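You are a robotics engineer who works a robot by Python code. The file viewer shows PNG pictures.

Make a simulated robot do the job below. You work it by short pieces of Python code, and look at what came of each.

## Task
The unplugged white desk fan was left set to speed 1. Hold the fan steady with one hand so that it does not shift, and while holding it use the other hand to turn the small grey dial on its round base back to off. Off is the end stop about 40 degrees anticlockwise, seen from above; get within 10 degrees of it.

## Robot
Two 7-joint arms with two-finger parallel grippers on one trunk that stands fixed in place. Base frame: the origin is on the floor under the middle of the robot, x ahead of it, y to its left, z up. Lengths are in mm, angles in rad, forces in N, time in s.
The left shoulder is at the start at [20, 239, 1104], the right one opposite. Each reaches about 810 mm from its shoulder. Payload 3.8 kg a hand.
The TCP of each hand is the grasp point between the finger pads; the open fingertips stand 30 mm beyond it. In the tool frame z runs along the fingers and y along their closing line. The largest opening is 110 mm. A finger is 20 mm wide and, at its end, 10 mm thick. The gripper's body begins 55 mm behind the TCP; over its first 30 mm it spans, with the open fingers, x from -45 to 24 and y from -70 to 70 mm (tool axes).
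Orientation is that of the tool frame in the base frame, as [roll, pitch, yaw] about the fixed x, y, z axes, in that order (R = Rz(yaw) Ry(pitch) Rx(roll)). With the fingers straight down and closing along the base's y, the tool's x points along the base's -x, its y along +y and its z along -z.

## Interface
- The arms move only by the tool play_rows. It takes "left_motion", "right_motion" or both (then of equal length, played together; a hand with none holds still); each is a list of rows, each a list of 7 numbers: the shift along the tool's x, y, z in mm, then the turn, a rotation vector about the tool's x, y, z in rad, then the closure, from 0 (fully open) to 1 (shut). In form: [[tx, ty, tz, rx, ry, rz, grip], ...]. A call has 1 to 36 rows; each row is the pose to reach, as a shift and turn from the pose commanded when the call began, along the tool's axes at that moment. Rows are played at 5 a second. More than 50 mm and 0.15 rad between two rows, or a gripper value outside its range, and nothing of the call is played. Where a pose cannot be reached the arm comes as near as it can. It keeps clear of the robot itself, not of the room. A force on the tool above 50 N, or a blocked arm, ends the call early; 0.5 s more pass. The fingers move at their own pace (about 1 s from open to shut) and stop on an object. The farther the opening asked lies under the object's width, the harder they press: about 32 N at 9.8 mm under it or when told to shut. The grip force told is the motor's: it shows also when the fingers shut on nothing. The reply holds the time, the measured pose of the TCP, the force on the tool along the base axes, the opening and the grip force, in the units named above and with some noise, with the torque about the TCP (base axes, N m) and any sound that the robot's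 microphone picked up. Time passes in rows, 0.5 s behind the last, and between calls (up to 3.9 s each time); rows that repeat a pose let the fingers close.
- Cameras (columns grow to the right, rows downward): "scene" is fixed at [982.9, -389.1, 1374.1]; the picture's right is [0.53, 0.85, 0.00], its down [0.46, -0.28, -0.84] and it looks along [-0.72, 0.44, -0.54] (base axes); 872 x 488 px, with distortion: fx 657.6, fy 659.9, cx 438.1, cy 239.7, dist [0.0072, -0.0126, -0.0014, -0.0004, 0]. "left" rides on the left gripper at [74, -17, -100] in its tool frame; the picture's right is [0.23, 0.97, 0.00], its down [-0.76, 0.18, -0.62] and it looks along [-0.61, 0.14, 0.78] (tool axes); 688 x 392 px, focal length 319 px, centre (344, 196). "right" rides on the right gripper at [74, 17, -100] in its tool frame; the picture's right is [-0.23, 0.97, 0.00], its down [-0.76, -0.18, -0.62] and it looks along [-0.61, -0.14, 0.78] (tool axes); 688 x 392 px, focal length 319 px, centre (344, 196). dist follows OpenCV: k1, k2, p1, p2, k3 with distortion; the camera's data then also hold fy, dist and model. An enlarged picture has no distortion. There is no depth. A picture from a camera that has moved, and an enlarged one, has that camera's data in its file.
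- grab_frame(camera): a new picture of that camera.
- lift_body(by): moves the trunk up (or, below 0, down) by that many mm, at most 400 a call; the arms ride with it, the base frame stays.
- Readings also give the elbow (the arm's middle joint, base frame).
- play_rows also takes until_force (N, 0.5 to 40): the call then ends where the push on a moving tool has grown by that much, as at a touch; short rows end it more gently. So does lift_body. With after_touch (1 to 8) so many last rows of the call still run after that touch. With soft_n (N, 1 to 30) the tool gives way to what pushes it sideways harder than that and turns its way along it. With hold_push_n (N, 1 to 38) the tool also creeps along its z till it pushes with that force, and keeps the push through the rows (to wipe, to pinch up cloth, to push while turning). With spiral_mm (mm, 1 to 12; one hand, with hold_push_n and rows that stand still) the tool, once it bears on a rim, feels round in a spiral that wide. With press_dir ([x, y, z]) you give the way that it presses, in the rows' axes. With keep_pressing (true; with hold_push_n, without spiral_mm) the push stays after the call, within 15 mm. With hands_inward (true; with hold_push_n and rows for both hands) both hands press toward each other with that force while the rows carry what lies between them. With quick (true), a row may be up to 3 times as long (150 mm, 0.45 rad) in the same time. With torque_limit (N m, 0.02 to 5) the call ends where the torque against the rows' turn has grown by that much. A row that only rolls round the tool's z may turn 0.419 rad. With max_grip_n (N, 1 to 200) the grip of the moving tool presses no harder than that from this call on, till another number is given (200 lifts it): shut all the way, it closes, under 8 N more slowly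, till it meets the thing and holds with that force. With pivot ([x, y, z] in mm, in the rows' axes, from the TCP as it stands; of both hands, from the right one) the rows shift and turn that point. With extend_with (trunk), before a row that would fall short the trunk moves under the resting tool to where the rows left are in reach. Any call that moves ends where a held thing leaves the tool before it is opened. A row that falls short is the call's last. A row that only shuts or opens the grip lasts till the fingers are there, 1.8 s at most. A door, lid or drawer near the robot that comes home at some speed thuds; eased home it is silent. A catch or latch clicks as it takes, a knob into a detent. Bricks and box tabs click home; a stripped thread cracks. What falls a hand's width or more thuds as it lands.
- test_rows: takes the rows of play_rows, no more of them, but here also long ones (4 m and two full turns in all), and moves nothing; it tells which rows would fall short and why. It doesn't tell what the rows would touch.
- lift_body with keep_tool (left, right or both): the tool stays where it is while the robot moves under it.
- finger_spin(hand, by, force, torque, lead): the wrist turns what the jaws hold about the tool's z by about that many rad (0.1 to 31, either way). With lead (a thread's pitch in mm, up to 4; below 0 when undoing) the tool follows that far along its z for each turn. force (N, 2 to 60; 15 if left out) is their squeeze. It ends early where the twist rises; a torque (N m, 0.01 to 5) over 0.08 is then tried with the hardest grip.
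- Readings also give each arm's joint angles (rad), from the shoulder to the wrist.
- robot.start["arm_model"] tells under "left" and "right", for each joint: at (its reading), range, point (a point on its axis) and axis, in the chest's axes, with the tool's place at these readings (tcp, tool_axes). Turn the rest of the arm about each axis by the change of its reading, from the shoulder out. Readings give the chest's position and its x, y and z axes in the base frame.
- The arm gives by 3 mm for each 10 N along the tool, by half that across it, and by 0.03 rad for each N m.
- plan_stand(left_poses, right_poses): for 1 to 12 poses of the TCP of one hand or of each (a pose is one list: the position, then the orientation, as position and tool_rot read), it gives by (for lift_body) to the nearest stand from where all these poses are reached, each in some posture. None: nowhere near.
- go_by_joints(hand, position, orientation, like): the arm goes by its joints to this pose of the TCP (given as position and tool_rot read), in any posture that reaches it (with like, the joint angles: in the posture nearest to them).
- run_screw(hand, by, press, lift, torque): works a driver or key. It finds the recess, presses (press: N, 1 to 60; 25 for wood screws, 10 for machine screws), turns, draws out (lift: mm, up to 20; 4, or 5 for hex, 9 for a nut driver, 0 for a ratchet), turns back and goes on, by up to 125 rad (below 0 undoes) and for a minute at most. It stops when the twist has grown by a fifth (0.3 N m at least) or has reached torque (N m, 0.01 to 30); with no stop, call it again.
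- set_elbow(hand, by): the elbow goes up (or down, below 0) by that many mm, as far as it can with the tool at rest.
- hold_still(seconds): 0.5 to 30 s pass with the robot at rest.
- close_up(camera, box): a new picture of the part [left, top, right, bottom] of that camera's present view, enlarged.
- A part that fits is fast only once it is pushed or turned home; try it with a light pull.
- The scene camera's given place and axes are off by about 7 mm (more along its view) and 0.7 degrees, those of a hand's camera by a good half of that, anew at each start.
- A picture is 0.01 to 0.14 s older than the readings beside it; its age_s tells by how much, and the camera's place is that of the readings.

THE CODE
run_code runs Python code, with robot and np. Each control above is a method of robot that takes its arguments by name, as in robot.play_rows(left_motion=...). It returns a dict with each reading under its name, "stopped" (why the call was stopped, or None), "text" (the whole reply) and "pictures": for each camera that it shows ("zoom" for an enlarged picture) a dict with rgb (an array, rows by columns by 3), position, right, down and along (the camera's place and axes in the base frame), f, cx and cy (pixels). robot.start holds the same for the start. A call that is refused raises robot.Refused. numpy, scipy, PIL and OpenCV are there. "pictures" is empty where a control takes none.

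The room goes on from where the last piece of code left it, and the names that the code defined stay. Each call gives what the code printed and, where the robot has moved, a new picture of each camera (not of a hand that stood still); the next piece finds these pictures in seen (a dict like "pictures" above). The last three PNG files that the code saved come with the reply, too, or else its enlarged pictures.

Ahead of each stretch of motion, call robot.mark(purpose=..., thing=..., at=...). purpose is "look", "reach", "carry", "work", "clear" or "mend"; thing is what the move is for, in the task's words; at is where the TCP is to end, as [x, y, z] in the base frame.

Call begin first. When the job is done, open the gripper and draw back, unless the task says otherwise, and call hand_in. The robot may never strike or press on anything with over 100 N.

Request:
begin()

```text
The code runs in /workdir/runs/start0.
t: 0.0
left_position: [428.0, 213.6, 1045.0]
left_tool_rot: [-3.141, 0.0, 3.141]
left_ft_force: [0.5, -1.1, 0.3]
left_torque: [-0.01, 0.0, 0.0]
left_gripper_width: 110.2
left_gripper_force: 0.0
left_joint angles: [1.525, 0.737, -1.096, 1.813, -1.492, 2.011, -2.058]
left_elbow: [275.1, 432.4, 1106.3]
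right_position: [510.4, -284.7, 967.6]
right_tool_rot: [-3.141, 0.0, -3.14]
right_ft_force: [-0.3, -1.0, 0.9]
right_torque: [0.0, -0.01, 0.03]
right_gripper_width: 109.9
right_gripper_force: 0.1
right_joint angles: [1.391, 0.757, -1.126, 1.496, -1.731, 1.878, -2.459]
right_elbow: [270.8, -440.1, 1075.8]
trunk travel left (down, up): [-201.0, 369.0]
chest position: [0.3, -0.8, 1104.0]
chest axes: [[1.0, 0.0, 0.0], [0.0, 1.0, 0.0], [0.0, 0.0, 1.0]]
at 0 s; pictures: scene, right, left
```

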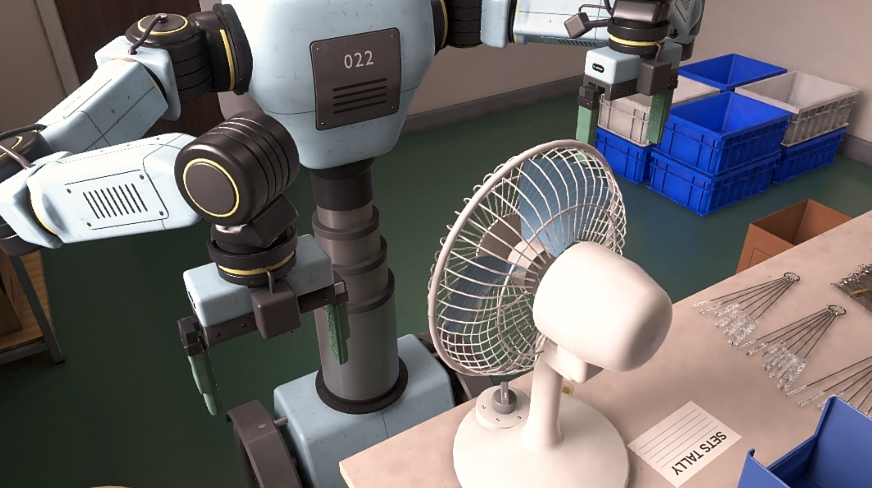

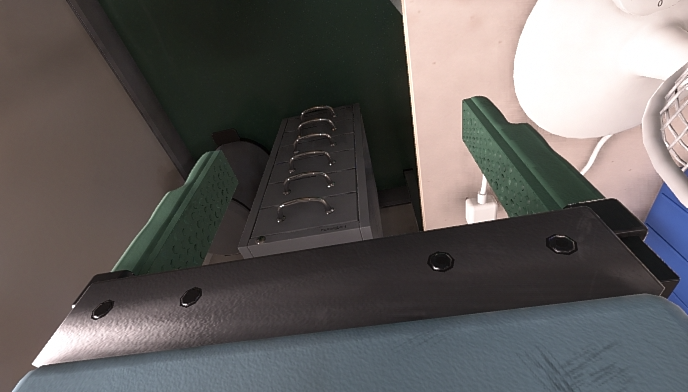

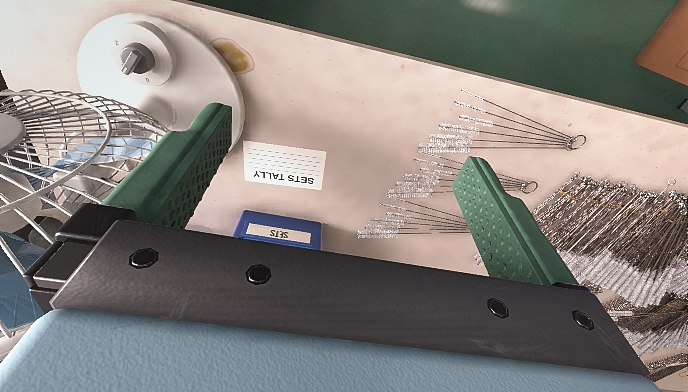

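```python
import numpy as np, cv2
from PIL import Image
print(robot.start.keys())
for k,p in robot.start['pictures'].items():
    print(k,{a:(b if a!='rgb' else b.shape) for a,b in p.items()})
print(robot.start['arm_model'])
P0=robot.start['pictures']
z1=robot.close_up(camera='scene',box=[440,350,640,488])
z2=robot.close_up(camera='left',box=[60,0,260,150])
z3=robot.close_up(camera='right',box=[488,0,688,160])
for z in (z1,z2,z3):
    print({a:(b if a!='rgb' else b.shape) for a,b in z['pictures']['zoom'].items()})
```

```text
dict_keys(['stopped', 'text', 't', 'left_position', 'left_tool_rot', 'left_ft_force', 'left_torque', 'left_gripper_width', 'left_gripper_force', 'left_joint angles', 'left_elbow', 'right_position', 'right_tool_rot', 'right_ft_force', 'right_torque', 'right_gripper_width', 'right_gripper_force', 'right_joint angles', 'right_elbow', 'trunk travel left (down, up)', 'chest position', 'chest axes', 'pictures', 'arm_model'])
scene {'position': array([ 982.9, -389.1, 1374.1]), 'right': array([0.5253, 0.8509, 0.    ]), 'down': array([ 0.4555, -0.2812, -0.8447]), 'along': array([-0.7188,  0.4437, -0.5353]), 'f': 657.6, 'cx': 438.1, 'cy': 239.7, 'fy': 659.9, 'dist': array([ 0.0072, -0.0126, -0.0014, -0.0004,  0.    ]), 'model': 'radial', 'age_s': 0.084, 'rgb': (488, 872, 3)}
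right {'position': array([ 436.5, -266.9, 1068.1]), 'right': array([ 2.274e-01,  9.738e-01, -1.000e-04]), 'down': array([ 0.7613, -0.1777,  0.6236]), 'along': array([ 0.6072, -0.1419, -0.7817]), 'f': 318.8, 'cx': 344.0, 'cy': 196.0, 'age_s': 0.104, 'rgb': (392, 688, 3)}
left {'position': array([ 354.8,  196. , 1144.3]), 'right': array([-2.266e-01,  9.740e-01,  7.000e-04]), 'down': array([0.7614, 0.1767, 0.6238]), 'along': array([ 0.6074,  0.142 , -0.7816]), 'f': 318.8, 'cx': 344.0, 'cy': 196.0, 'age_s': 0.099, 'rgb': (392, 688, 3)}
{'left': {'at': [1.52559, 0.73723, -1.09607, 1.8127, -1.49278, 2.00992, -2.05687], 'range': [[-1.15192, 2.96706], [-0.40143, 2.56563], [-2.56563, 2.56563], [0.03491, 2.51327], [-2.86234, 2.86234], [-2.00713, 2.00713], [-3.00197, 3.00197]], 'point': [[20.0, 169.8, 0.0], [20.0, 238.8, 0.0], [91.5, 303.8, -3.2], [276.7, 436.1, 1.9], [342.6, 374.5, 44.5], [428.2, 212.5, 130.5], [428.2, 212.5, 75.5]], 'axis': [[0.0, -1.0, 0.0], [0.0452, 0.0, 0.999], [-0.7396, -0.6722, 0.0335], [0.2668, -0.3384, -0.9024], [-0.4228, 0.8003, -0.4251], [0.8842, 0.4671, -0.0001], [0.0001, 0.0, 1.0]], 'slides': [False, False, False, False, False, False, False], 'tcp': [428.2, 212.5, -59.5], 'tool_axes': [[-1.0, 0.0001, 0.0001], [0.0001, 1.0, 0.0], [-0.0001, 0.0, -1.0]]}, 'right': {'at': [1.39155, 0.75835, -1.12504, 1.4954, -1.73172, 1.87885, -2.45847], 'range': [[-1.15192, 2.96706], [-0.40143, 2.56563], [-2.56563, 2.56563], [0.03491, 2.51327], [-2.86234, 2.86234], [-2.00713, 2.00713], [-3.00197, 3.00197]], 'point': [[20.0, -169.8, 0.0], [20.0, -238.8, 0.0], [89.1, -305.3, -12.5], [270.6, -441.2, -32.4], [360.6, -405.6, -8.1], [510.2, -283.9, 53.2], [510.2, -283.9, -1.8]], 'axis': [[0.0, -1.0, 0.0], [-0.1782, 0.0, -0.984], [0.7144, -0.6877, -0.1294], [-0.131, -0.313, 0.9407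], [0.7393, 0.6014, 0.3031], [-0.6311, 0.7757, 0.0], [-0.0001, -0.0001, -1.0]], 'slides': [False, False, False, False, False, False, False], 'tcp': [510.2, -283.9, -136.8], 'tool_axes': [[-1.0, 0.0002, 0.0001], [0.0002, 1.0, -0.0001], [-0.0001, -0.0001, -1.0]]}}
{'position': array([ 982.9, -389.1, 1374.1]), 'right': array([0.5253, 0.8509, 0.    ]), 'down': array([ 0.4555, -0.2812, -0.8447]), 'along': array([-0.7188,  0.4437, -0.5353]), 'f': 2326.7, 'cx': 75.2, 'cy': -389.2, 'age_s': 0.084, 'rgb': (487, 872, 3)}
{'position': array([ 354.8,  196. , 1144.3]), 'right': array([-2.266e-01,  9.740e-01,  7.000e-04]), 'down': array([0.7614, 0.1767, 0.6238]), 'along': array([ 0.6074,  0.142 , -0.7816]), 'f': 833.2, 'cx': 824.9, 'cy': 512.2, 'age_s': 0.099, 'rgb': (392, 688, 3)}
{'position': array([ 436.5, -266.9, 1068.1]), 'right': array([ 2.274e-01,  9.738e-01, -1.000e-04]), 'down': array([ 0.7613, -0.1777,  0.6236]), 'along': array([ 0.6072, -0.1419, -0.7817]), 'f': 781.1, 'cx': -154.8, 'cy': 480.2, 'age_s': 0.104, 'rgb': (392, 688, 3)}
at 0 s; pictures: 002_zoom.png, 003_zoom.png, 004_zoom.png
```

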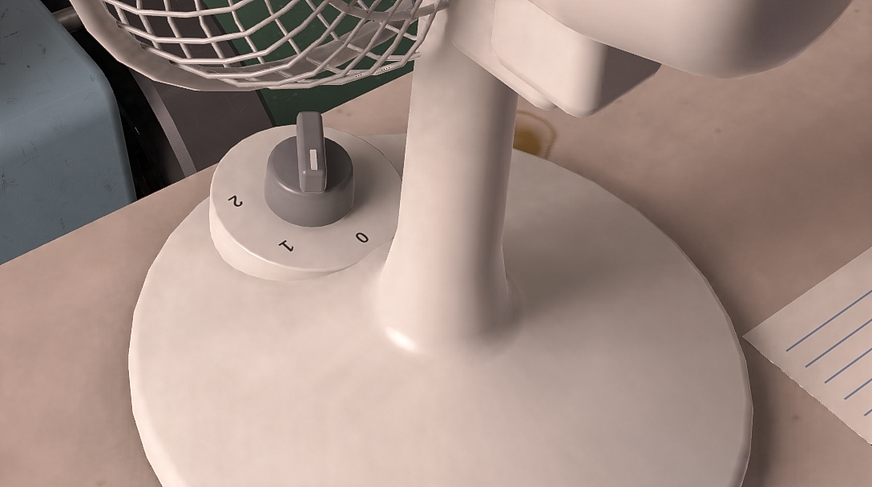

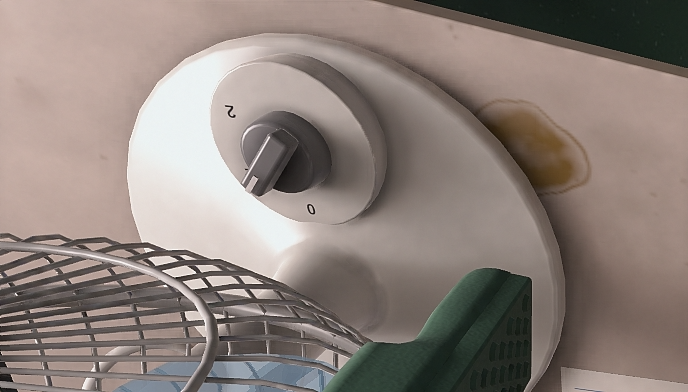

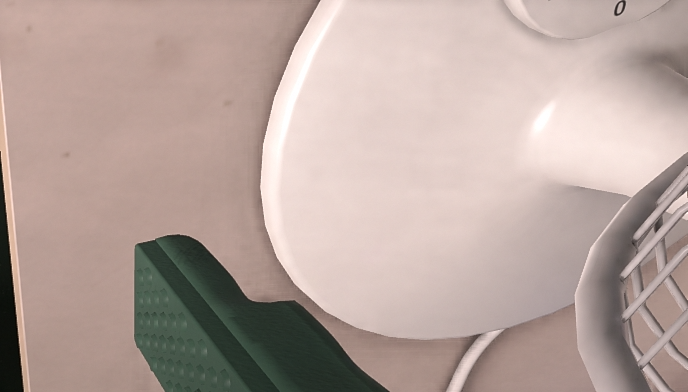

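```python
Z1=z1['pictures']['zoom'];Z2=z2['pictures']['zoom'];Z3=z3['pictures']['zoom']
Z4=robot.close_up(camera='scene',box=[465,370,555,440])['pictures']['zoom']
Z5=robot.close_up(camera='left',box=[90,20,200,100])['pictures']['zoom']
Z6=robot.close_up(camera='scene',box=[380,120,760,488])['pictures']['zoom']
for z in (Z4,Z5,Z6):
    print({a:(b if a!='rgb' else b.shape) for a,b in z.items()})
```

```text
{'position': array([ 982.9, -389.1, 1374.1]), 'right': array([0.5253, 0.8509, 0.    ]), 'down': array([ 0.4555, -0.2812, -0.8447]), 'along': array([-0.7188,  0.4437, -0.5353]), 'f': 4587.9, 'cx': -66.0, 'cy': -906.7, 'age_s': 0.084, 'rgb': (487, 872, 3)}
{'position': array([ 354.8,  196. , 1144.3]), 'right': array([-2.266e-01,  9.740e-01,  7.000e-04]), 'down': array([0.7614, 0.1767, 0.6238]), 'along': array([ 0.6074,  0.142 , -0.7816]), 'f': 1562.3, 'cx': 1319.1, 'cy': 862.4, 'age_s': 0.099, 'rgb': (392, 688, 3)}
{'position': array([ 982.9, -389.1, 1374.1]), 'right': array([0.5253, 0.8509, 0.    ]), 'down': array([ 0.4555, -0.2812, -0.8447]), 'along': array([-0.7188,  0.4437, -0.5353]), 'f': 873.0, 'cx': 280.6, 'cy': 158.0, 'age_s': 0.084, 'rgb': (487, 872, 3)}
at 0 s; pictures: 005_zoom.png, 006_zoom.png, 007_zoom.png
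```

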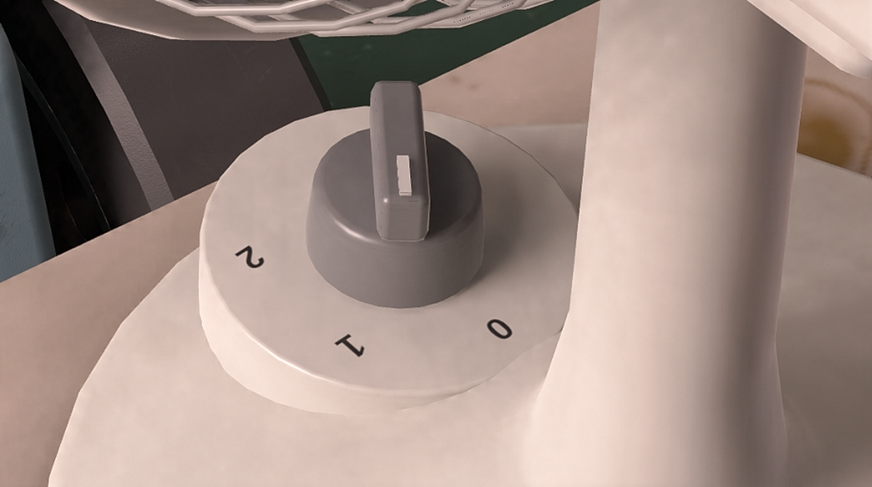

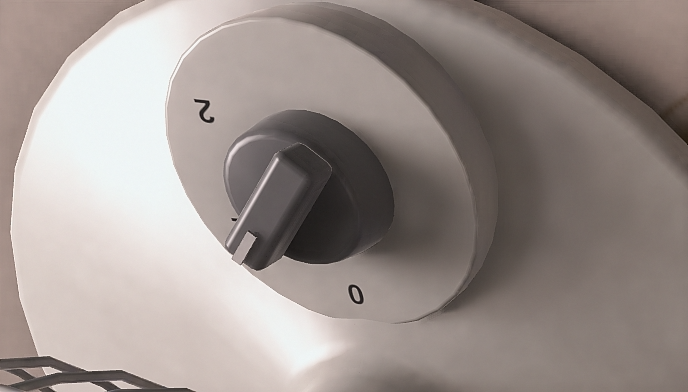

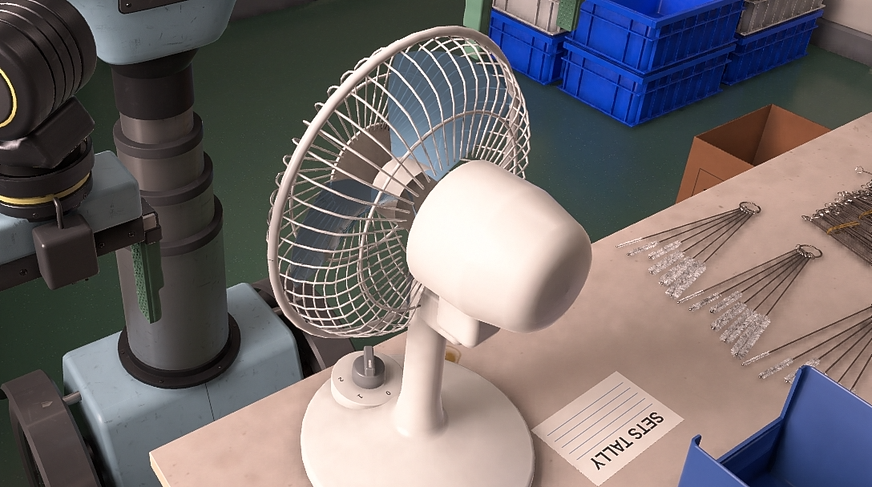

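```python
def ray(p,u,v):
    if 'dist' in p:
        K=np.array([[p['f'],0,p['cx']],[0,p['fy'],p['cy']],[0,0,1]])
        x,y=cv2.undistortPoints(np.array([[[u,v]]],float),K,np.array(p['dist']))[0,0]
    else:
        x=(u-p['cx'])/p['f'];y=(v-p['cy'])/p['f']
    d=x*np.array(p['right'])+y*np.array(p['down'])+np.array(p['along'])
    return np.array(p['position'],float),d/np.linalg.norm(d)
def tri(*obs):
    A=np.zeros((3,3));b=np.zeros(3);rs=[ray(*o) for o in obs]
    for o,d in rs:
        M=np.eye(3)-np.outer(d,d);A+=M;b+=M@o
    X=np.linalg.solve(A,b)
    return X,[round(float(np.linalg.norm(np.cross(X-o,d))),1) for o,d in rs]
def onz(p,u,v,z):
    o,d=ray(p,u,v);return o+d*(z-o[2])/d[2]
def proj(p,X):
    X=np.atleast_2d(X)-p['position']
    c=np.stack([X@p['right'],X@p['down'],X@p['along']],1)
    if 'dist' in p:
        K=np.array([[p['f'],0,p['cx']],[0,p['fy'],p['cy']],[0,0,1]])
        return cv2.projectPoints(c,np.zeros(3),np.zeros(3),K,np.array(p['dist']))[0][:,0]
    return np.stack([p['cx']+p['f']*c[:,0]/c[:,2],p['cy']+p['f']*c[:,1]/c[:,2]],1)
np.set_printoptions(precision=3,suppress=True)
print('0',tri((Z4,499,329),(Z5,356,294)),tri((Z4,499,329),(Z5,356,294),(Z3,620,8)), tri((Z5,356,294),(Z3,620,8)))
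print('2',tri((Z4,249,257),(Z5,204,111)))
print('mark out',tri((Z4,405,191),(Z5,238,261)))
print('mark in',tri((Z4,403,156),(Z5,252,234)))
print('blade rear top',tri((Z4,395,84),(Z5,293,156)))
```

```text
0 (array([542.976,  -5.074, 748.376]), [5.5, 5.5]) (array([542.048,  -5.679, 746.319]), [6.6, 4.7, 2.6]) (array([539.501,  -9.416, 747.792]), [0.0, 0.0])
2 (array([505.503, -33.042, 748.965]), [5.3, 5.3])
mark out (array([527.998, -16.281, 775.969]), [5.2, 5.2])
mark in (array([520.902, -11.737, 776.124]), [5.4, 5.4])
blade rear top (array([502.651,  -0.757, 773.148]), [6.2, 6.2])
at 0 s; pictures: none, as the robot has not moved
```

```python
Z7=robot.close_up(camera='left',box=[0,60,260,340])['pictures']['zoom']
Z8=robot.close_up(camera='right',box=[540,0,688,240])['pictures']['zoom']
Z9=robot.close_up(camera='scene',box=[140,90,400,430])['pictures']['zoom']
for z in (Z7,Z8,Z9):
    print({a:(b if a!='rgb' else b.shape) for a,b in z.items()})
```

```text
{'position': array([ 354.8,  196. , 1144.3]), 'right': array([-0.227,  0.974,  0.001]), 'down': array([0.761, 0.177, 0.624]), 'along': array([ 0.607,  0.142, -0.782]), 'f': 446.4, 'cx': 481.6, 'cy': 190.4, 'age_s': 0.099, 'rgb': (392, 688, 3)}
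{'position': array([ 436.5, -266.9, 1068.1]), 'right': array([ 0.227,  0.974, -0.   ]), 'down': array([ 0.761, -0.178,  0.624]), 'along': array([ 0.607, -0.142, -0.782]), 'f': 520.8, 'cx': 126.1, 'cy': 320.1, 'age_s': 0.104, 'rgb': (392, 688, 3)}
{'position': array([ 982.9, -389.1, 1374.1]), 'right': array([0.525, 0.851, 0.   ]), 'down': array([ 0.456, -0.281, -0.845]), 'along': array([-0.719,  0.444, -0.535]), 'f': 946.0, 'cx': 640.7, 'cy': 214.1, 'age_s': 0.084, 'rgb': (487, 872, 3)}
at 0 s; pictures: 008_zoom.png, 009_zoom.png, 010_zoom.png
```

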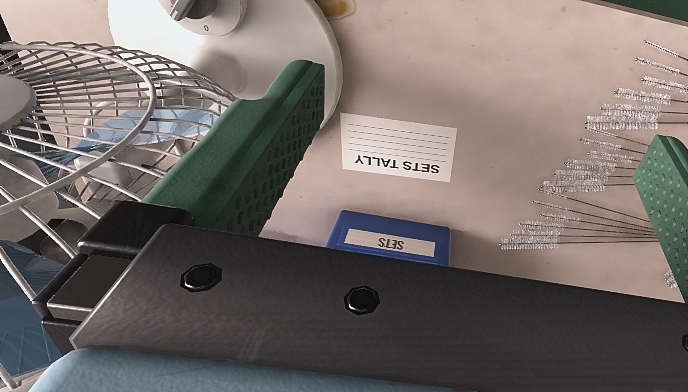

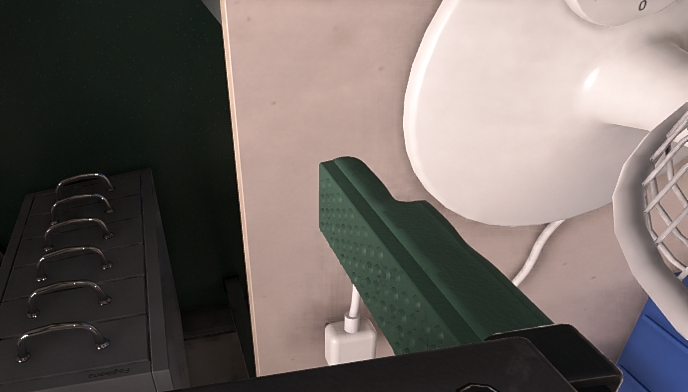

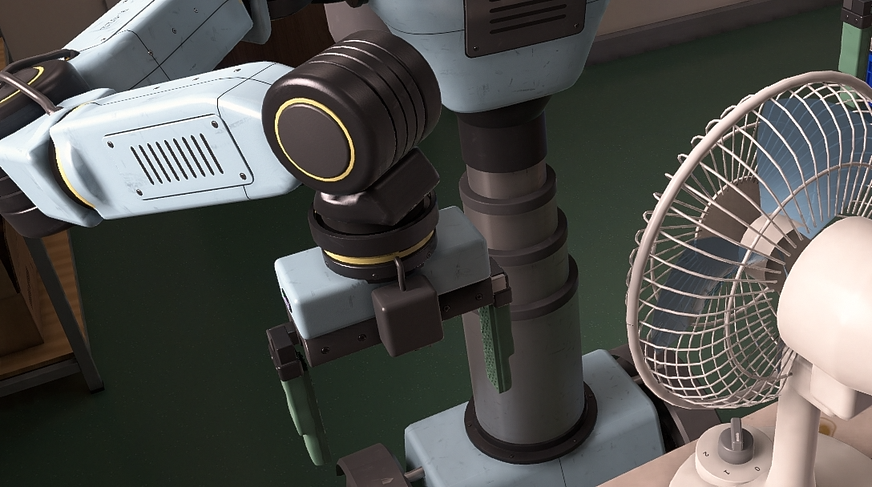

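```python
S=P0['scene'];L=P0['left'];Rr=P0['right']
print(proj(Z9,[[510.4,-344.7,937.6],[510.4,-224.7,937.6]]))
Z10=robot.close_up(camera='scene',box=[560,0,720,160])['pictures']['zoom']
print(proj(Z10,[[428,273.6,1015],[428,153.6,1015]]))
Z11=robot.close_up(camera='scene',box=[400,300,620,400])['pictures']['zoom']
Z12=robot.close_up(camera='scene',box=[600,250,872,488])['pictures']['zoom']
```

```text
[[305.01  439.041]
 [482.14  371.112]]
[[437.88  420.727]
 [230.325 482.654]]
at 0 s; pictures: 011_zoom.png, 012_zoom.png, 013_zoom.png
```

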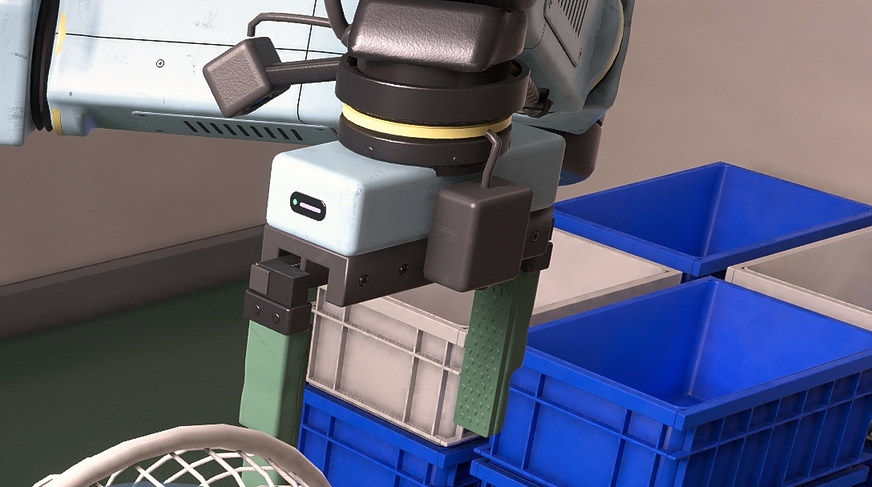

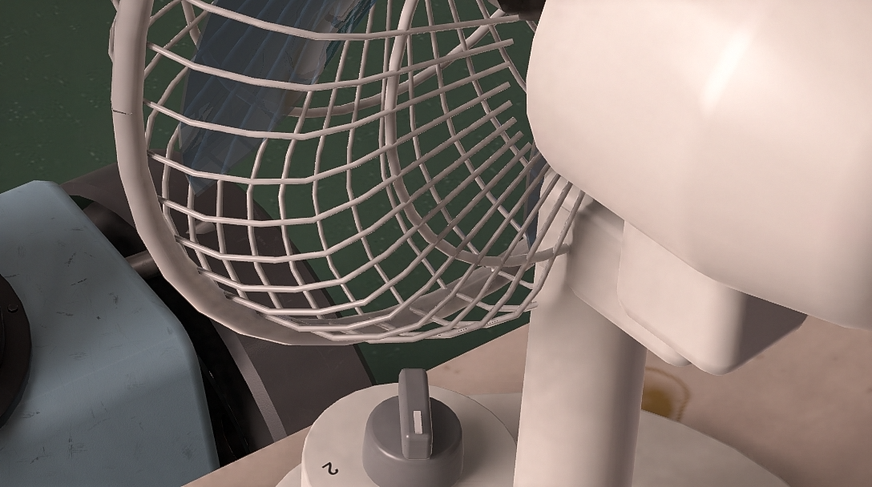

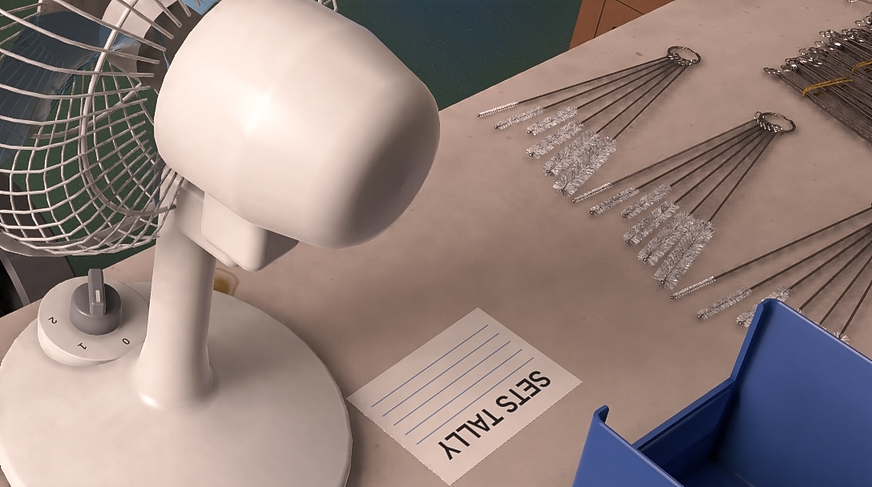

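```python
from scipy.optimize import least_squares
from scipy.spatial.transform import Rotation as Rot
def corr(p,c):
    q=dict(p);R=Rot.from_rotvec(c[3:6]).as_matrix()
    q['position']=np.array(p['position'])+c[:3]
    for k in('right','down','along'):q[k]=R@np.array(p[k])
    return q
pts={
'0':[('s',Z4,499,329),('l',Z5,356,294),('r',Z3,620,8)],
'2':[('s',Z4,249,257),('l',Z5,204,111)],
'mo':[('s',Z4,405,191),('l',Z5,238,261)],
'mi':[('s',Z4,403,156),('l',Z5,252,234)],
'p1':[('s',Z12,346,400),('l',Z7,340,113)],
'p2':[('s',Z12,479,307),('l',Z7,457,128)],
'p3':[('s',Z12,582,381),('l',Z7,450,182)],
'p4':[('s',Z12,449,485),('l',Z7,342,169)],
'r1':[('s',Z12,684,56),('l',L,577,142)],
'r2':[('s',Z12,775,122),('l',L,529,187)],
}
known=[('s',Z9,319,463,[510.4,-344.7,937.6]),('s',Z9,503,389,[510.4,-224.7,937.6]),('s',Z10,477,430,[428,273.6,1015])]
names=list(pts)
X0=np.array([tri(*[o[1:] for o in pts[n]])[0] for n in names])
ci={'s':0,'l':1,'r':2}
def perp(p,u,v,X):
    o,d=ray(p,u,v);e=(X-o)-d*((X-o)@d);return e
def res(x):
    C=x[:18].reshape(3,6);X=x[18:].reshape(-1,3);r=[]
    r+=list(C[0,:3]/6)+list(C[0,3:]/0.009)
    for i in(1,2): r+=list(C[i,:3]/2.5)+list(C[i,3:]/0.005)
    for n,Xi in zip(names,X):
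        for c,p,u,v in pts[n]:
            r+=list(perp(corr(p,C[ci[c]]),u,v,Xi)/(0.5 if n[0] not in 'pr' else 1.2))
    for c,p,u,v,Xk in known:
        r+=list(perp(corr(p,C[ci[c]]),u,v,np.array(Xk))/2)
    zz=np.array([X[names.index(n),2] for n in('p1','p2','p3','p4')]+[X[names.index(n),2]-3 for n in('r1','r2')])
    r+=list((zz-zz.mean())/1.5)
    return np.array(r)
sol=least_squares(res,np.r_[np.zeros(18),X0.ravel()],x_scale='jac')
C=sol.x[:18].reshape(3,6);print(C,sol.cost)
for n,X in zip(names,sol.x[18:].reshape(-1,3)):print(n,X)
cs=lambda p:corr(p,C[0]);cl=lambda p:corr(p,C[1]);cr=lambda p:corr(p,C[2])
```

```text
[[-10.969   2.594   1.353  -0.012   0.01    0.005]
 [ -2.226  -2.835   3.607  -0.004  -0.     -0.008]
 [ -2.054   1.783   0.791   0.003   0.002   0.003]] 11.913645199430391
0 [533.408 -12.673 757.017]
2 [496.265 -40.338 757.448]
mo [518.693 -23.537 784.244]
mi [511.68  -19.032 784.355]
p1 [615.337  94.305 719.649]
p2 [606.178 221.529 719.898]
p3 [681.551 226.671 719.755]
p4 [690.424  98.931 720.018]
r1 [506.021 584.875 721.908]
r2 [597.252 562.859 722.435]
at 0 s; pictures: none, as the robot has not moved
```

```python
ringobs=[(cs(Z6),u,v) for u,v in [(272,255),(276,205),(298,155),(330,105),(370,65),(410,40),(455,31),(490,45),(513,78),(525,120),(283,300),(310,328)]]+[(cr(Z8),u,v) for u,v in [(628,205),(634,170),(660,135),(635,250),(660,290)]]
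def ringpts(x,n=200):
    c=x[:3];az,el,r=x[3:6]
    nrm=np.array([np.cos(el)*np.cos(az),np.cos(el)*np.sin(az),np.sin(el)])
    a=np.cross([0,0,1],nrm);a/=np.linalg.norm(a);b=np.cross(nrm,a)
    t=np.linspace(0,2*np.pi,n)
    return c+r*(np.outer(np.cos(t),a)+np.outer(np.sin(t),b)),nrm,a,b
def rr(x):
    Pn=ringpts(x,3000)[0];r=[]
    for o in ringobs:
        O,d=ray(*o);r.append(np.linalg.norm(np.cross(Pn-O,d),axis=1).min())
    return np.array(r)
s=least_squares(rr,[540,-10,980,np.pi,0.1,140],x_scale=[10,10,10,.1,.1,10],diff_step=1e-3)
print(s.x,s.fun);ring=s.x
RP=ringpts(ring)[0];print('lowest',RP[RP[:,2].argmin()],'top',RP[RP[:,2].argmax()])
# base rim
for zb in(725,732):
    B=[onz(cs(Z1),u,v,zb) for u,v in [(130,360),(147,272),(190,212),(600,185),(680,252),(735,330),(752,420),(140,440)]]+[onz(cr(Z3),u,v,zb) for u,v in [(295,45),(262,150),(275,255),(330,312),(420,338),(520,326)]]+[onz(cl(Z2),u,v,zb) for u,v in [(128,160),(160,80),(260,34),(400,60),(500,150),(550,250)]]
    B=np.array(B)
    s=least_squares(lambda x:np.hypot(B[:,0]-x[0],B[:,1]-x[1])-x[2],[560,-10,110]);print(zb,s.x,s.fun.round(1))
# neck
print('neck foot',tri((cs(Z1),448,310),(cr(Z3),570,125)))
print('neck foot',tri((cs(Z1),448,310),(cl(Z2),328,283)))
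for u,v in[(448,310),(452,230),(458,170),(464,100),(466,60)]:
    O,d=ray(cs(Z1),u,v)
    print((u,v),[ (O+d*(y-O[1])/d[1]).round(0) for y in(-15,-20,-25)])
print('dial',onz(cs(Z4),396,262,757),onz(cs(Z4),399,140,783.5),onz(cl(Z5),268,205,783.5))
print('table corner',onz(cs(S),340,461,719),onz(cs(S),860,216,719),onz(cr(Z8),232,20,719),onz(cr(Z8),258,360,719))
print('plug',onz(cr(Z8),350,340,725))
```

```text
[537.203  -9.673 982.287   3.223  -0.031 132.396] [0.107 1.409 0.702 0.603 0.352 0.592 0.989 0.629 1.834 1.911 0.8   2.078
 0.489 0.227 1.131 0.713 1.235]
lowest [541.25   -8.294 849.96 ] top [ 532.985   -8.969 1114.614]
725 [572.482  -8.25  107.058] [-1.4  1.4  3.2  4.7  1.3  0.6 -1.8 -0.7 -0.1 -0.5 -1.3 -2.5  0.1  4.5
  1.7  0.2 -1.   1.  -3.5 -6.1]
732 [571.033  -9.288 105.778] [-1.9 -1.4 -1.2  0.2 -1.2  0.3  0.3  0.9  3.4  2.9  1.1 -1.6 -1.2  1.4
 -2.3 -2.  -0.5  3.8  0.7 -1.6]
neck foot (array([573.565,  -9.273, 753.085]), [3.5, 3.5])
neck foot (array([572.064,  -8.892, 756.122]), [2.5, 2.5])
(448, 310) [array([582., -15., 769.]), array([587., -20., 777.]), array([593., -25., 785.])]
(452, 230) [array([580., -15., 805.]), array([585., -20., 812.]), array([591., -25., 820.])]
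(458, 170) [array([580., -15., 832.]), array([585., -20., 839.]), array([591., -25., 846.])]
(464, 100) [array([580., -15., 861.]), array([585., -20., 868.]), array([590., -25., 875.])]
(466, 60) [array([579., -15., 877.]), array([584., -20., 884.]), array([589., -25., 891.])]
dial [510.812 -18.589 757.   ] [507.516 -16.771 783.5  ] [504.532 -14.81  783.5  ]
table corner [ 445.55  -217.481  719.   ] [450.538 881.93  719.   ] [ 499.375 -215.272  719.   ] [ 777.634 -219.748  719.   ]
plug [ 766.031 -140.797  725.   ]
at 0 s; pictures: none, as the robot has not moved
```

```python
def pose(r,h):
    return np.array(r[h+'_position'],float),Rot.from_euler('xyz',r[h+'_tool_rot']).as_matrix()
def boxedges(lo,hi,R=np.eye(3),c=np.zeros(3)):
    V=np.array([[x,y,z] for x in(lo[0],hi[0]) for y in(lo[1],hi[1]) for z in(lo[2],hi[2])],float)@R.T+c
    E=[(i,j) for i in range(8) for j in range(i+1,8) if bin(i^j).count('1')==1]
    return V,E
def gboxes(h,w):
    sg=-1 if h=='left' else 1
    Rc=np.array([[-sg*0.23,0.97,0],[-0.76,-sg*0.18,-0.62],[-0.61,-sg*0.14,0.78]]).T
    I=np.eye(3);o=np.zeros(3)
    return {'f1':([-10,w/2,0],[10,w/2+10,30],I,o),'f2':([-10,-w/2-10,0],[10,-w/2,30],I,o),
     'g1':([-11,w/2,-55],[11,w/2+15,0],I,o),'g2':([-11,-w/2-15,-55],[11,-w/2,0],I,o),
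     'rail':([-24,-58,-85],[24,58,-62],I,o),'blue':([-25,-58,-118],[25,58,-85],I,o),
     'dark':([-48,-19,-112],[-24,19,-70],I,o),'cam':([-13,-13,-24],[13,13,2],Rc,np.array([74,sg*17,-100.])),
     'wr':([-40,-40,-160],[40,40,-118],I,o)}
def draw(p,segs,name,scale=1):
    im=cv2.resize(np.ascontiguousarray(p['rgb']),None,fx=scale,fy=scale,interpolation=cv2.INTER_CUBIC)
    for V,E,col in segs:
        uv=proj(p,V)*scale
        dep=(np.atleast_2d(V)-p['position'])@p['along']
        for i,j in E:
            if dep[i]>5 and dep[j]>5 and abs(uv[[i,j]]).max()<2e4:
                cv2.line(im,tuple(int(round(a)) for a in uv[i]),tuple(int(round(a)) for a in uv[j]),col,1,cv2.LINE_AA)
    Image.fromarray(im).save(name)
def gsegs(h,T,R,w):
    out=[]
    for k,b in gboxes(h,w).items():
        V,E=boxedges(*b);out.append((V@R.T+T,E,(255,0,0)))
    return out
TL0,RL0=pose(robot.start,'left');TR0,RR0=pose(robot.start,'right')
draw(cs(Z10),gsegs('left',TL0,RL0,110),'a.png',1.5)
def loop(V,col=(0,255,0)):return (V,[(i,i+1) for i in range(len(V)-1)],col)
_,nr,ra,rb=ringpts(ring)
def cring(d,r,n=80):
    t=np.linspace(0,2*np.pi,n);return ring[:3]+nr*d+r*(np.outer(np.cos(t),ra)+np.outer(np.sin(t),rb))
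def hcirc(c,r,z,n=60):
    t=np.linspace(0,2*np.pi,n);return np.stack([c[0]+r*np.cos(t),c[1]+r*np.sin(t),z+0*t],1)
segs=[loop(cring(0,135)),loop(cring(-25,122),(255,0,0)),loop(cring(-48,80),(0,0,255)),loop(cring(25,122),(255,255,0)),loop(cring(48,80),(0,255,255)),loop(cring(55,30),(255,0,255))]+[loop(hcirc((573,-9),18,z)) for z in(770,790,810,830,850)]
draw(cs(Z6),segs,'b.png',1.5);draw(cl(Z7),segs,'c.png',1.5)
```

```text
at 0 s; pictures: a.png, b.png, c.png
```

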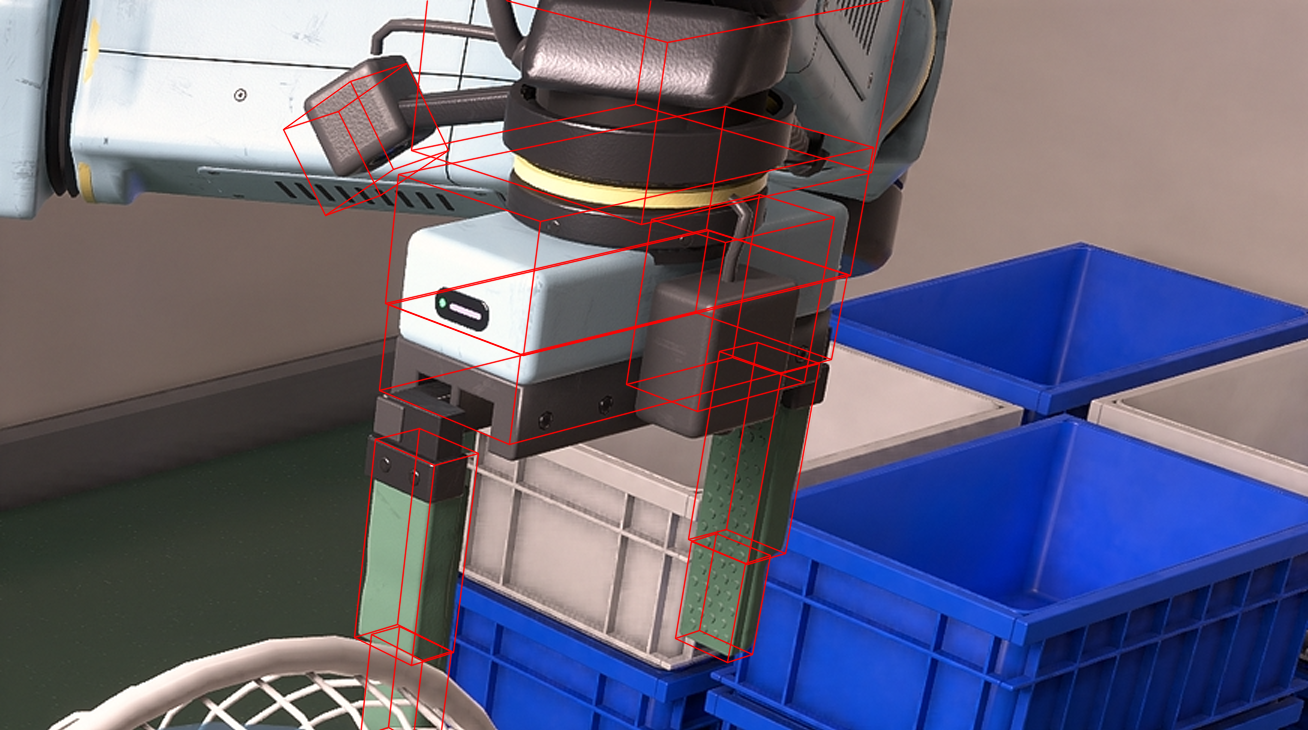

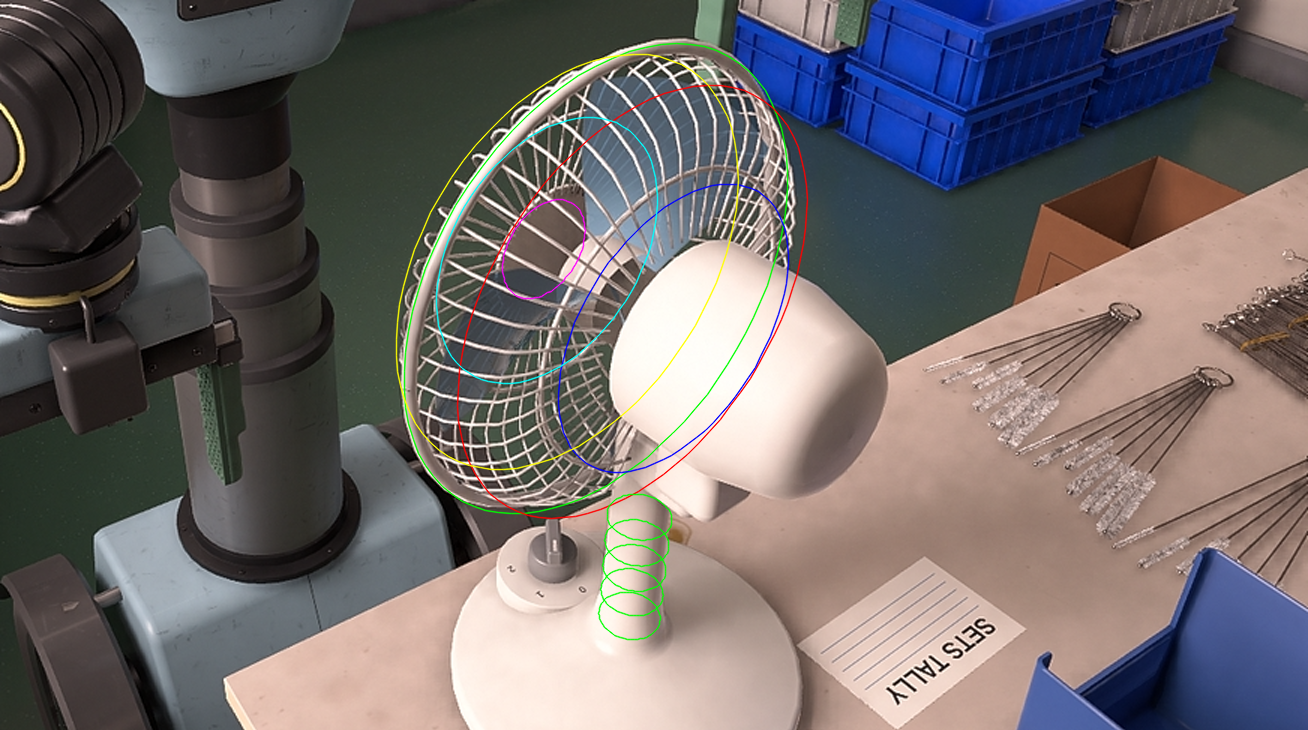

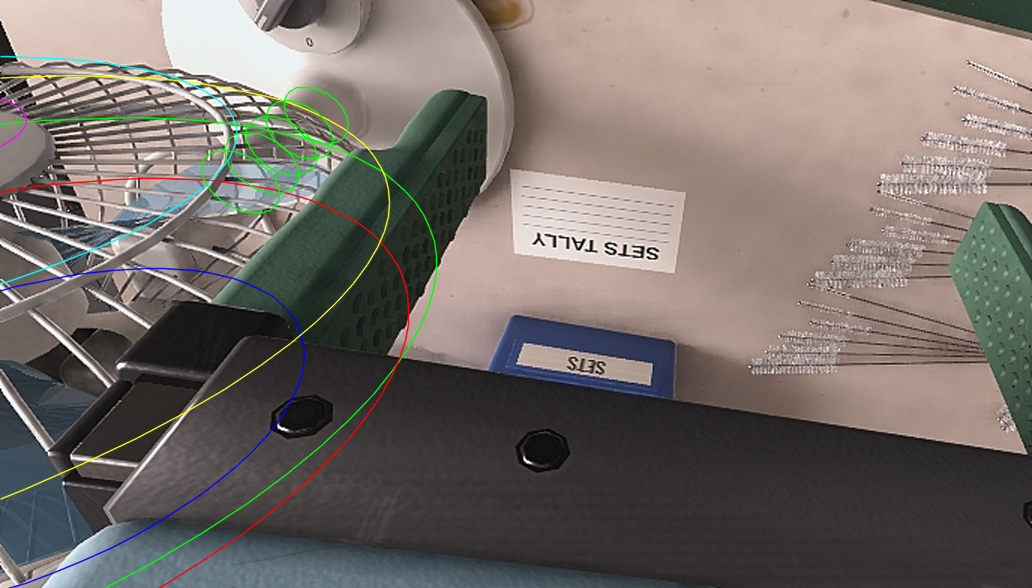

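```python
def gboxes(h,w):
    sg=-1 if h=='left' else 1
    Rc=np.array([[-sg*0.23,0.97,0],[-0.76,-sg*0.18,-0.62],[-0.61,-sg*0.14,0.78]]).T
    I=np.eye(3);o=np.zeros(3)
    return {'f1':([-10,w/2,0],[10,w/2+10,30],I,o),'f2':([-10,-w/2-10,0],[10,-w/2,30],I,o),
     'g1':([-11,w/2,-55],[11,w/2+15,0],I,o),'g2':([-11,-w/2-15,-55],[11,-w/2,0],I,o),
     'rail':([-24,-57,-75],[24,57,-55],I,o),'blue':([-25,-57,-106],[25,57,-75],I,o),
     'dark':([-45,-18,-98],[-24,18,-61],I,o),'cam':([-13,-13,-26],[13,13,0],Rc,np.array([74,sg*17,-100.])),
     'wr':([-38,-38,-160],[38,38,-106],I,o),'wj':([-50,-50,-240],[50,50,-160],I,o)}
def gpts(h,w):
    out={}
    for k,(lo,hi,R,c) in gboxes(h,w).items():
        ax=[np.linspace(lo[i],hi[i],max(2,int((hi[i]-lo[i])/8)+1)) for i in range(3)]
        G=np.stack(np.meshgrid(*ax,indexing='ij'),-1).reshape(-1,3)
        m=((G==lo)|(G==hi)).any(1)
        out[k]=G[m]@R.T+c
    return out
from matplotlib.path import Path
```

```text
Traceback (most recent call last):
  File "code9", line 19, in <module>
    from matplotlib.path import Path
ModuleNotFoundError: No module named 'matplotlib'
at 0 s; pictures: none, as the robot has not moved
```

```python
def sdpoly(P,poly):
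    poly=np.array(poly,float);d=np.full(len(P),1e9);ins=np.zeros(len(P),bool)
    for a,b in zip(poly,np.roll(poly,-1,0)):
        e=b-a;t=np.clip(((P-a)@e)/(e@e),0,1);d=np.minimum(d,np.linalg.norm(P-a-t[:,None]*e,axis=1))
        if a[1]!=b[1]:
            ins^=((a[1]>P[:,1])!=(b[1]>P[:,1]))&(P[:,0]<a[0]+(P[:,1]-a[1])*e[0]/e[1])
    return np.where(ins,-d,d)
NECK=np.array([573.,-9]);DIAL=np.array([508.,-16.5]);ZT=719;ZD=757
def env(X):
    v=X-ring[:3];d=v@nr;r=np.linalg.norm(v-np.outer(d,nr),axis=1)
    o={'cage':sdpoly(np.c_[d,r],[(-52,-50),(-52,35),(-44,82),(-26,118),(-8,132),(-7,137),(7,137),(8,132),(26,118),(46,82),(54,35),(54,-50)])}
    o['motor']=sdpoly(np.c_[d,r],[(-170,-50),(-170,55),(-45,55),(-45,-50)])
    rn=np.hypot(*(X[:,:2]-NECK).T)
    o['base']=sdpoly(np.c_[rn,X[:,2]],[(-50,ZT),(108,ZT),(108,ZT+14),(70,ZT+27),(26,ZT+37),(19,ZT+55),(-50,ZT+55)])
    o['neck']=sdpoly(np.c_[rn,X[:,2]],[(-50,ZT),(18,ZT),(18,900),(-50,900)])
    rd=np.hypot(*(X[:,:2]-DIAL).T)
    o['knob']=sdpoly(np.c_[rd,X[:,2]],[(-50,ZT),(36,ZT),(36,ZD),(16,ZD),(16,ZD+15),(-50,ZD+15)])
    o['blade']=sdpoly(np.c_[rd,X[:,2]],[(-50,ZD),(15,ZD),(15,ZD+27),(-50,ZD+27)])
    q=np.c_[445-X[:,0],-220-X[:,1],X[:,2]-ZT]
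    o['table']=np.linalg.norm(np.maximum(q,0),axis=1)+np.minimum(q.max(1),0)
    return o
def clear(h,T,R,w,skip=(),n=4):
    out=[]
    for k,G in gpts(h,w).items():
        for e,d in env(G@R.T+T).items():
            if e not in skip: out.append((round(float(d.min()),1),k,e))
    return sorted(out)[:n]
def ori(yaw,pitch,up=False):
    y,p=np.radians([yaw,pitch]);z=np.array([np.cos(p)*np.cos(y),np.cos(p)*np.sin(y),-np.sin(p)])
    yy=np.array([-np.sin(y),np.cos(y),0])*(-1 if up else 1)
    return np.stack([np.cross(yy,z),yy,z],1)
AM=robot.start['arm_model']
def fk(h,q,chest=np.array([0.3,-0.8,1104.])):
    m=AM[h];R=np.eye(3);t=np.zeros(3);P=[]
    for i in range(7):
        p=np.array(m['point'][i]);P.append(R@p+t+chest)
        Ri=Rot.from_rotvec(np.array(m['axis'][i])*(q[i]-m['at'][i])).as_matrix()
        t=t+R@(p-Ri@p);R=R@Ri
    return R@np.array(m['tcp'])+t+chest,R@np.array(m['tool_axes']).T,np.array(P)
def ik(h,T,R,q0,chest=np.array([0.3,-0.8,1104.])):
    lo,hi=np.array(AM[h]['range']).T;q0=np.clip(q0,lo+1e-3,hi-1e-3)
    def f(q):
        t,r,_=fk(h,q,chest);return np.r_[t-T,200*Rot.from_matrix(r@R.T).as_rotvec(),1.0*(q-q0)]
    s=least_squares(f,q0,bounds=(lo,hi));return s.x,np.linalg.norm(s.fun[:6])
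for up in(True,False):
  for yaw in(85,95,105):
    for pit in(0,10,20,30):
      best=None
      for z in(785,792,800,808,816):
        R=ori(yaw,pit,up);T=np.r_[NECK,z]-R[:,2]*12
        c=clear('right',T,R,60,skip=('neck',),n=2)
        if best is None or c[0][0]>best[1][0][0]:best=(z,c)
      print(up,yaw,pit,best)
for pit in(30,40,45,50,55):
    for yaw in(-33,10):
        R=ori(yaw,pit);T=np.r_[DIAL,ZD+25]-R[:,2]*24
        print(pit,yaw,clear('left',T,R,30,skip=('blade','knob','base'),n=3))
```

```text
True 85 0 (808, [(13.2, 'cam', 'cage'), (13.6, 'g2', 'blade')])
True 85 10 (785, [(4.1, 'g2', 'blade'), (5.3, 'g2', 'knob')])
True 85 20 (785, [(-3.0, 'cam', 'cage'), (4.2, 'g2', 'blade')])
True 85 30 (785, [(-10.3, 'cam', 'cage'), (-4.3, 'wr', 'cage')])
True 95 0 (816, [(19.1, 'g2', 'cage'), (19.3, 'f2', 'cage')])
True 95 10 (808, [(11.8, 'cam', 'cage'), (16.1, 'rail', 'cage')])
True 95 20 (785, [(8.1, 'cam', 'cage'), (9.1, 'g2', 'blade')])
True 95 30 (785, [(-1.8, 'cam', 'cage'), (-1.3, 'wr', 'cage')])
True 105 0 (816, [(19.3, 'f2', 'cage'), (19.7, 'g2', 'cage')])
True 105 10 (808, [(15.3, 'f2', 'blade'), (18.8, 'rail', 'cage')])
True 105 20 (792, [(10.0, 'f2', 'blade'), (10.1, 'f2', 'knob')])
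True 105 30 (785, [(3.8, 'wr', 'cage'), (5.6, 'cam', 'cage')])
False 85 0 (816, [(-5.7, 'cam', 'table'), (-3.8, 'cam', 'base')])
False 85 10 (800, [(1.4, 'cam', 'table'), (3.1, 'dark', 'cage')])
False 85 20 (785, [(3.1, 'dark', 'cage'), (4.2, 'g1', 'blade')])
False 85 30 (785, [(-8.5, 'dark', 'cage'), (-4.3, 'wr', 'cage')])
False 95 0 (816, [(-5.7, 'cam', 'table'), (-3.8, 'cam', 'base')])
False 95 10 (808, [(6.5, 'dark', 'cage'), (9.4, 'cam', 'table')])
False 95 20 (785, [(8.5, 'dark', 'cage'), (9.1, 'g1', 'blade')])
False 95 30 (785, [(-1.3, 'wr', 'cage'), (0.5, 'dark', 'cage')])
False 105 0 (816, [(-5.7, 'cam', 'table'), (-3.8, 'cam', 'base')])
False 105 10 (808, [(9.4, 'cam', 'table'), (12.2, 'cam', 'base')])
False 105 20 (792, [(10.0, 'f1', 'blade'), (10.1, 'f1', 'knob')])
False 105 30 (785, [(3.8, 'wr', 'cage'), (7.3, 'dark', 'cage')])
30 -33 [(25.6, 'f1', 'neck'), (35.0, 'dark', 'cage'), (42.3, 'rail', 'cage')]
30 10 [(38.2, 'f2', 'neck'), (40.3, 'f1', 'neck'), (50.0, 'dark', 'cage')]
40 -33 [(19.8, 'dark', 'cage'), (24.8, 'f1', 'neck'), (28.1, 'rail', 'cage')]
40 10 [(33.3, 'dark', 'cage'), (37.4, 'f2', 'neck'), (39.5, 'f1', 'neck')]
45 -33 [(12.4, 'dark', 'cage'), (20.4, 'blue', 'cage'), (21.1, 'rail', 'cage')]
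45 10 [(25.0, 'dark', 'cage'), (37.1, 'f2', 'neck'), (39.2, 'f1', 'neck')]
50 -33 [(5.3, 'dark', 'cage'), (11.5, 'wr', 'cage'), (11.7, 'blue', 'cage')]
50 10 [(17.0, 'dark', 'cage'), (36.7, 'rail', 'cage'), (36.9, 'f2', 'neck')]
55 -33 [(-1.5, 'dark', 'cage'), (0.3, 'wr', 'cage'), (3.3, 'blue', 'cage')]
55 10 [(9.1, 'dark', 'cage'), (25.5, 'wr', 'cage'), (29.6, 'rail', 'cage')]
at 0 s; pictures: none, as the robot has not moved
```

```python
from scipy.spatial.transform import Slerp
def rows(T0,R0,poses):
    return [list(map(float,np.r_[R0.T@(T-T0),Rot.from_matrix(R0.T@R).as_rotvec(),g])) for T,R,g in poses]
def slerp(Ra,Rb,s):return Ra@Rot.from_rotvec(Rot.from_matrix(Ra.T@Rb).as_rotvec()*s).as_matrix()
eul=lambda R:list(map(float,Rot.from_matrix(R).as_euler('xyz')))
qR0=np.array(robot.start['right_joint angles']);qL0=np.array(robot.start['left_joint angles'])
for dz in(0,-60,-120,-180):
  ch=np.array([0.3,-0.8,1104.+dz])
  for up in(True,False):
    Rg=ori(95,4,up);Tg=np.r_[NECK,811]-Rg[:,2]*10;Tp=Tg-Rg[:,2]*130
    q=qR0.copy();errs=[]
    for s in np.linspace(0,1,15):
        q,e=ik('right',(TR0+[0,0,dz])*(1-s)+Tp*s,slerp(RR0,Rg,s),q,ch);errs.append(e)
    qp=q.copy();q,e=ik('right',Tg,Rg,q,ch)
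    print(dz,up,round(max(errs),1),qp,round(e,1),q,fk('right',q,ch)[2][3])
  q=qL0.copy();Rg=ori(-33,35);Tg=np.r_[DIAL,ZD+25]-Rg[:,2]*24;errs=[]
  for s in np.linspace(0,1,15):
        q,e=ik('left',(TL0+[0,0,dz])*(1-s)+Tg*s,slerp(RL0,Rg,s),q,ch);errs.append(e)
  print(' L',round(max(errs),1),q,fk('left',q,ch)[2][3])
  for yw in np.linspace(-33,12,8):
        Rg=ori(yw,35);Tg=np.r_[DIAL,ZD+25]-Rg[:,2]*24;q,e=ik('left',Tg,Rg,q,ch)
  print(' L end',round(e,1),q,fk('left',q,ch)[2][3])
Rg=ori(95,4,True);Tg=np.r_[NECK,811]-Rg[:,2]*10
lp=[list(map(float,np.r_[DIAL,ZD+25]-ori(y,35)[:,2]*24))+eul(ori(y,35)) for y in(-33,-10,12)]
print(robot.plan_stand(left_poses=lp,right_poses=[list(map(float,Tg))+eul(Rg),list(map(float,Tg-Rg[:,2]*130))+eul(Rg)])['text'])
```

```text
0 True 18.6 [ 1.062  0.209 -0.642  0.19  -1.008  1.657 -1.942] 9.1 [ 1.043  0.005 -0.655  0.19  -1.024  1.485 -1.942] [ 310.735 -223.375  961.873]
0 False 78.8 [ 1.196  0.224 -2.279  0.191 -2.552 -1.627 -2.082] 9.2 [ 1.172  0.021 -2.241  0.19  -2.568 -1.453 -2.08 ] [ 310.736 -223.279  961.889]
 L 7.4 [ 0.764  0.443 -1.204  1.822 -2.862  0.938 -2.37 ] [237.599 351.293 892.408]
 L end 0.0 [ 1.73  -0.24  -2.423  1.606 -2.314  1.286 -0.679] [ 328.457  142.46  1131.101]
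-60 True 3.7 [ 1.151  0.213 -0.652  0.19  -0.988  1.724 -1.854] 0.0 [ 0.989  0.12  -0.669  0.573 -1.01   1.414 -1.687] [ 302.328 -260.032  886.333]
-60 False 78.9 [ 1.287  0.226 -2.298  0.194 -2.534 -1.695 -1.997] 0.0 [ 1.382  0.157 -2.282  0.572 -2.516 -1.332 -2.111] [ 332.916 -267.936  964.732]
 L 0.0 [ 1.038  0.498 -1.403  1.936 -2.807  1.016 -2.134] [278.72  366.501 897.262]
 L end 0.0 [ 1.255  0.109 -1.675  1.711 -2.83   1.74  -1.339] [327.073 243.889 940.656]
-120 True 0.0 [ 1.078  0.35  -0.65   0.625 -0.917  1.603 -1.581] 0.0 [ 1.002  0.204 -0.701  0.816 -0.978  1.336 -1.495] [ 301.796 -286.26   831.033]
-120 False 94.4 [ 1.535  0.376 -2.371  0.625 -2.51  -1.536 -2.039] 0.0 [ 1.564  0.236 -2.327  0.816 -2.459 -1.245 -2.107] [ 338.659 -293.986  961.543]
 L 0.0 [ 1.147  0.502 -1.352  2.005 -2.668  1.116 -2.158] [293.178 368.019 867.99 ]
 L end 0.0 [ 1.229  0.112 -1.475  1.779 -2.862  1.86  -1.516] [326.172 244.833 878.072]
-180 True 0.0 [ 1.117  0.402 -0.642  0.777 -0.891  1.559 -1.424] 0.0 [ 1.06   0.246 -0.706  0.942 -0.968  1.297 -1.346] [ 308.086 -299.71   788.418]
-180 False 94.1 [ 1.66   0.457 -2.282  0.777 -2.605 -1.462 -1.953] 0.0 [ 1.67   0.308 -2.231  0.942 -2.548 -1.174 -2.011] [ 334.818 -315.228  937.181]
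 L 0.0 [ 1.26   0.494 -1.289  2.036 -2.523  1.204 -2.182] [305.843 365.986 840.874]
 L end 0.0 [ 1.271  0.089 -1.339  1.809 -2.831  1.956 -1.627] [331.584 237.912 834.964]
by: None
at 0 s; pictures: scene
```

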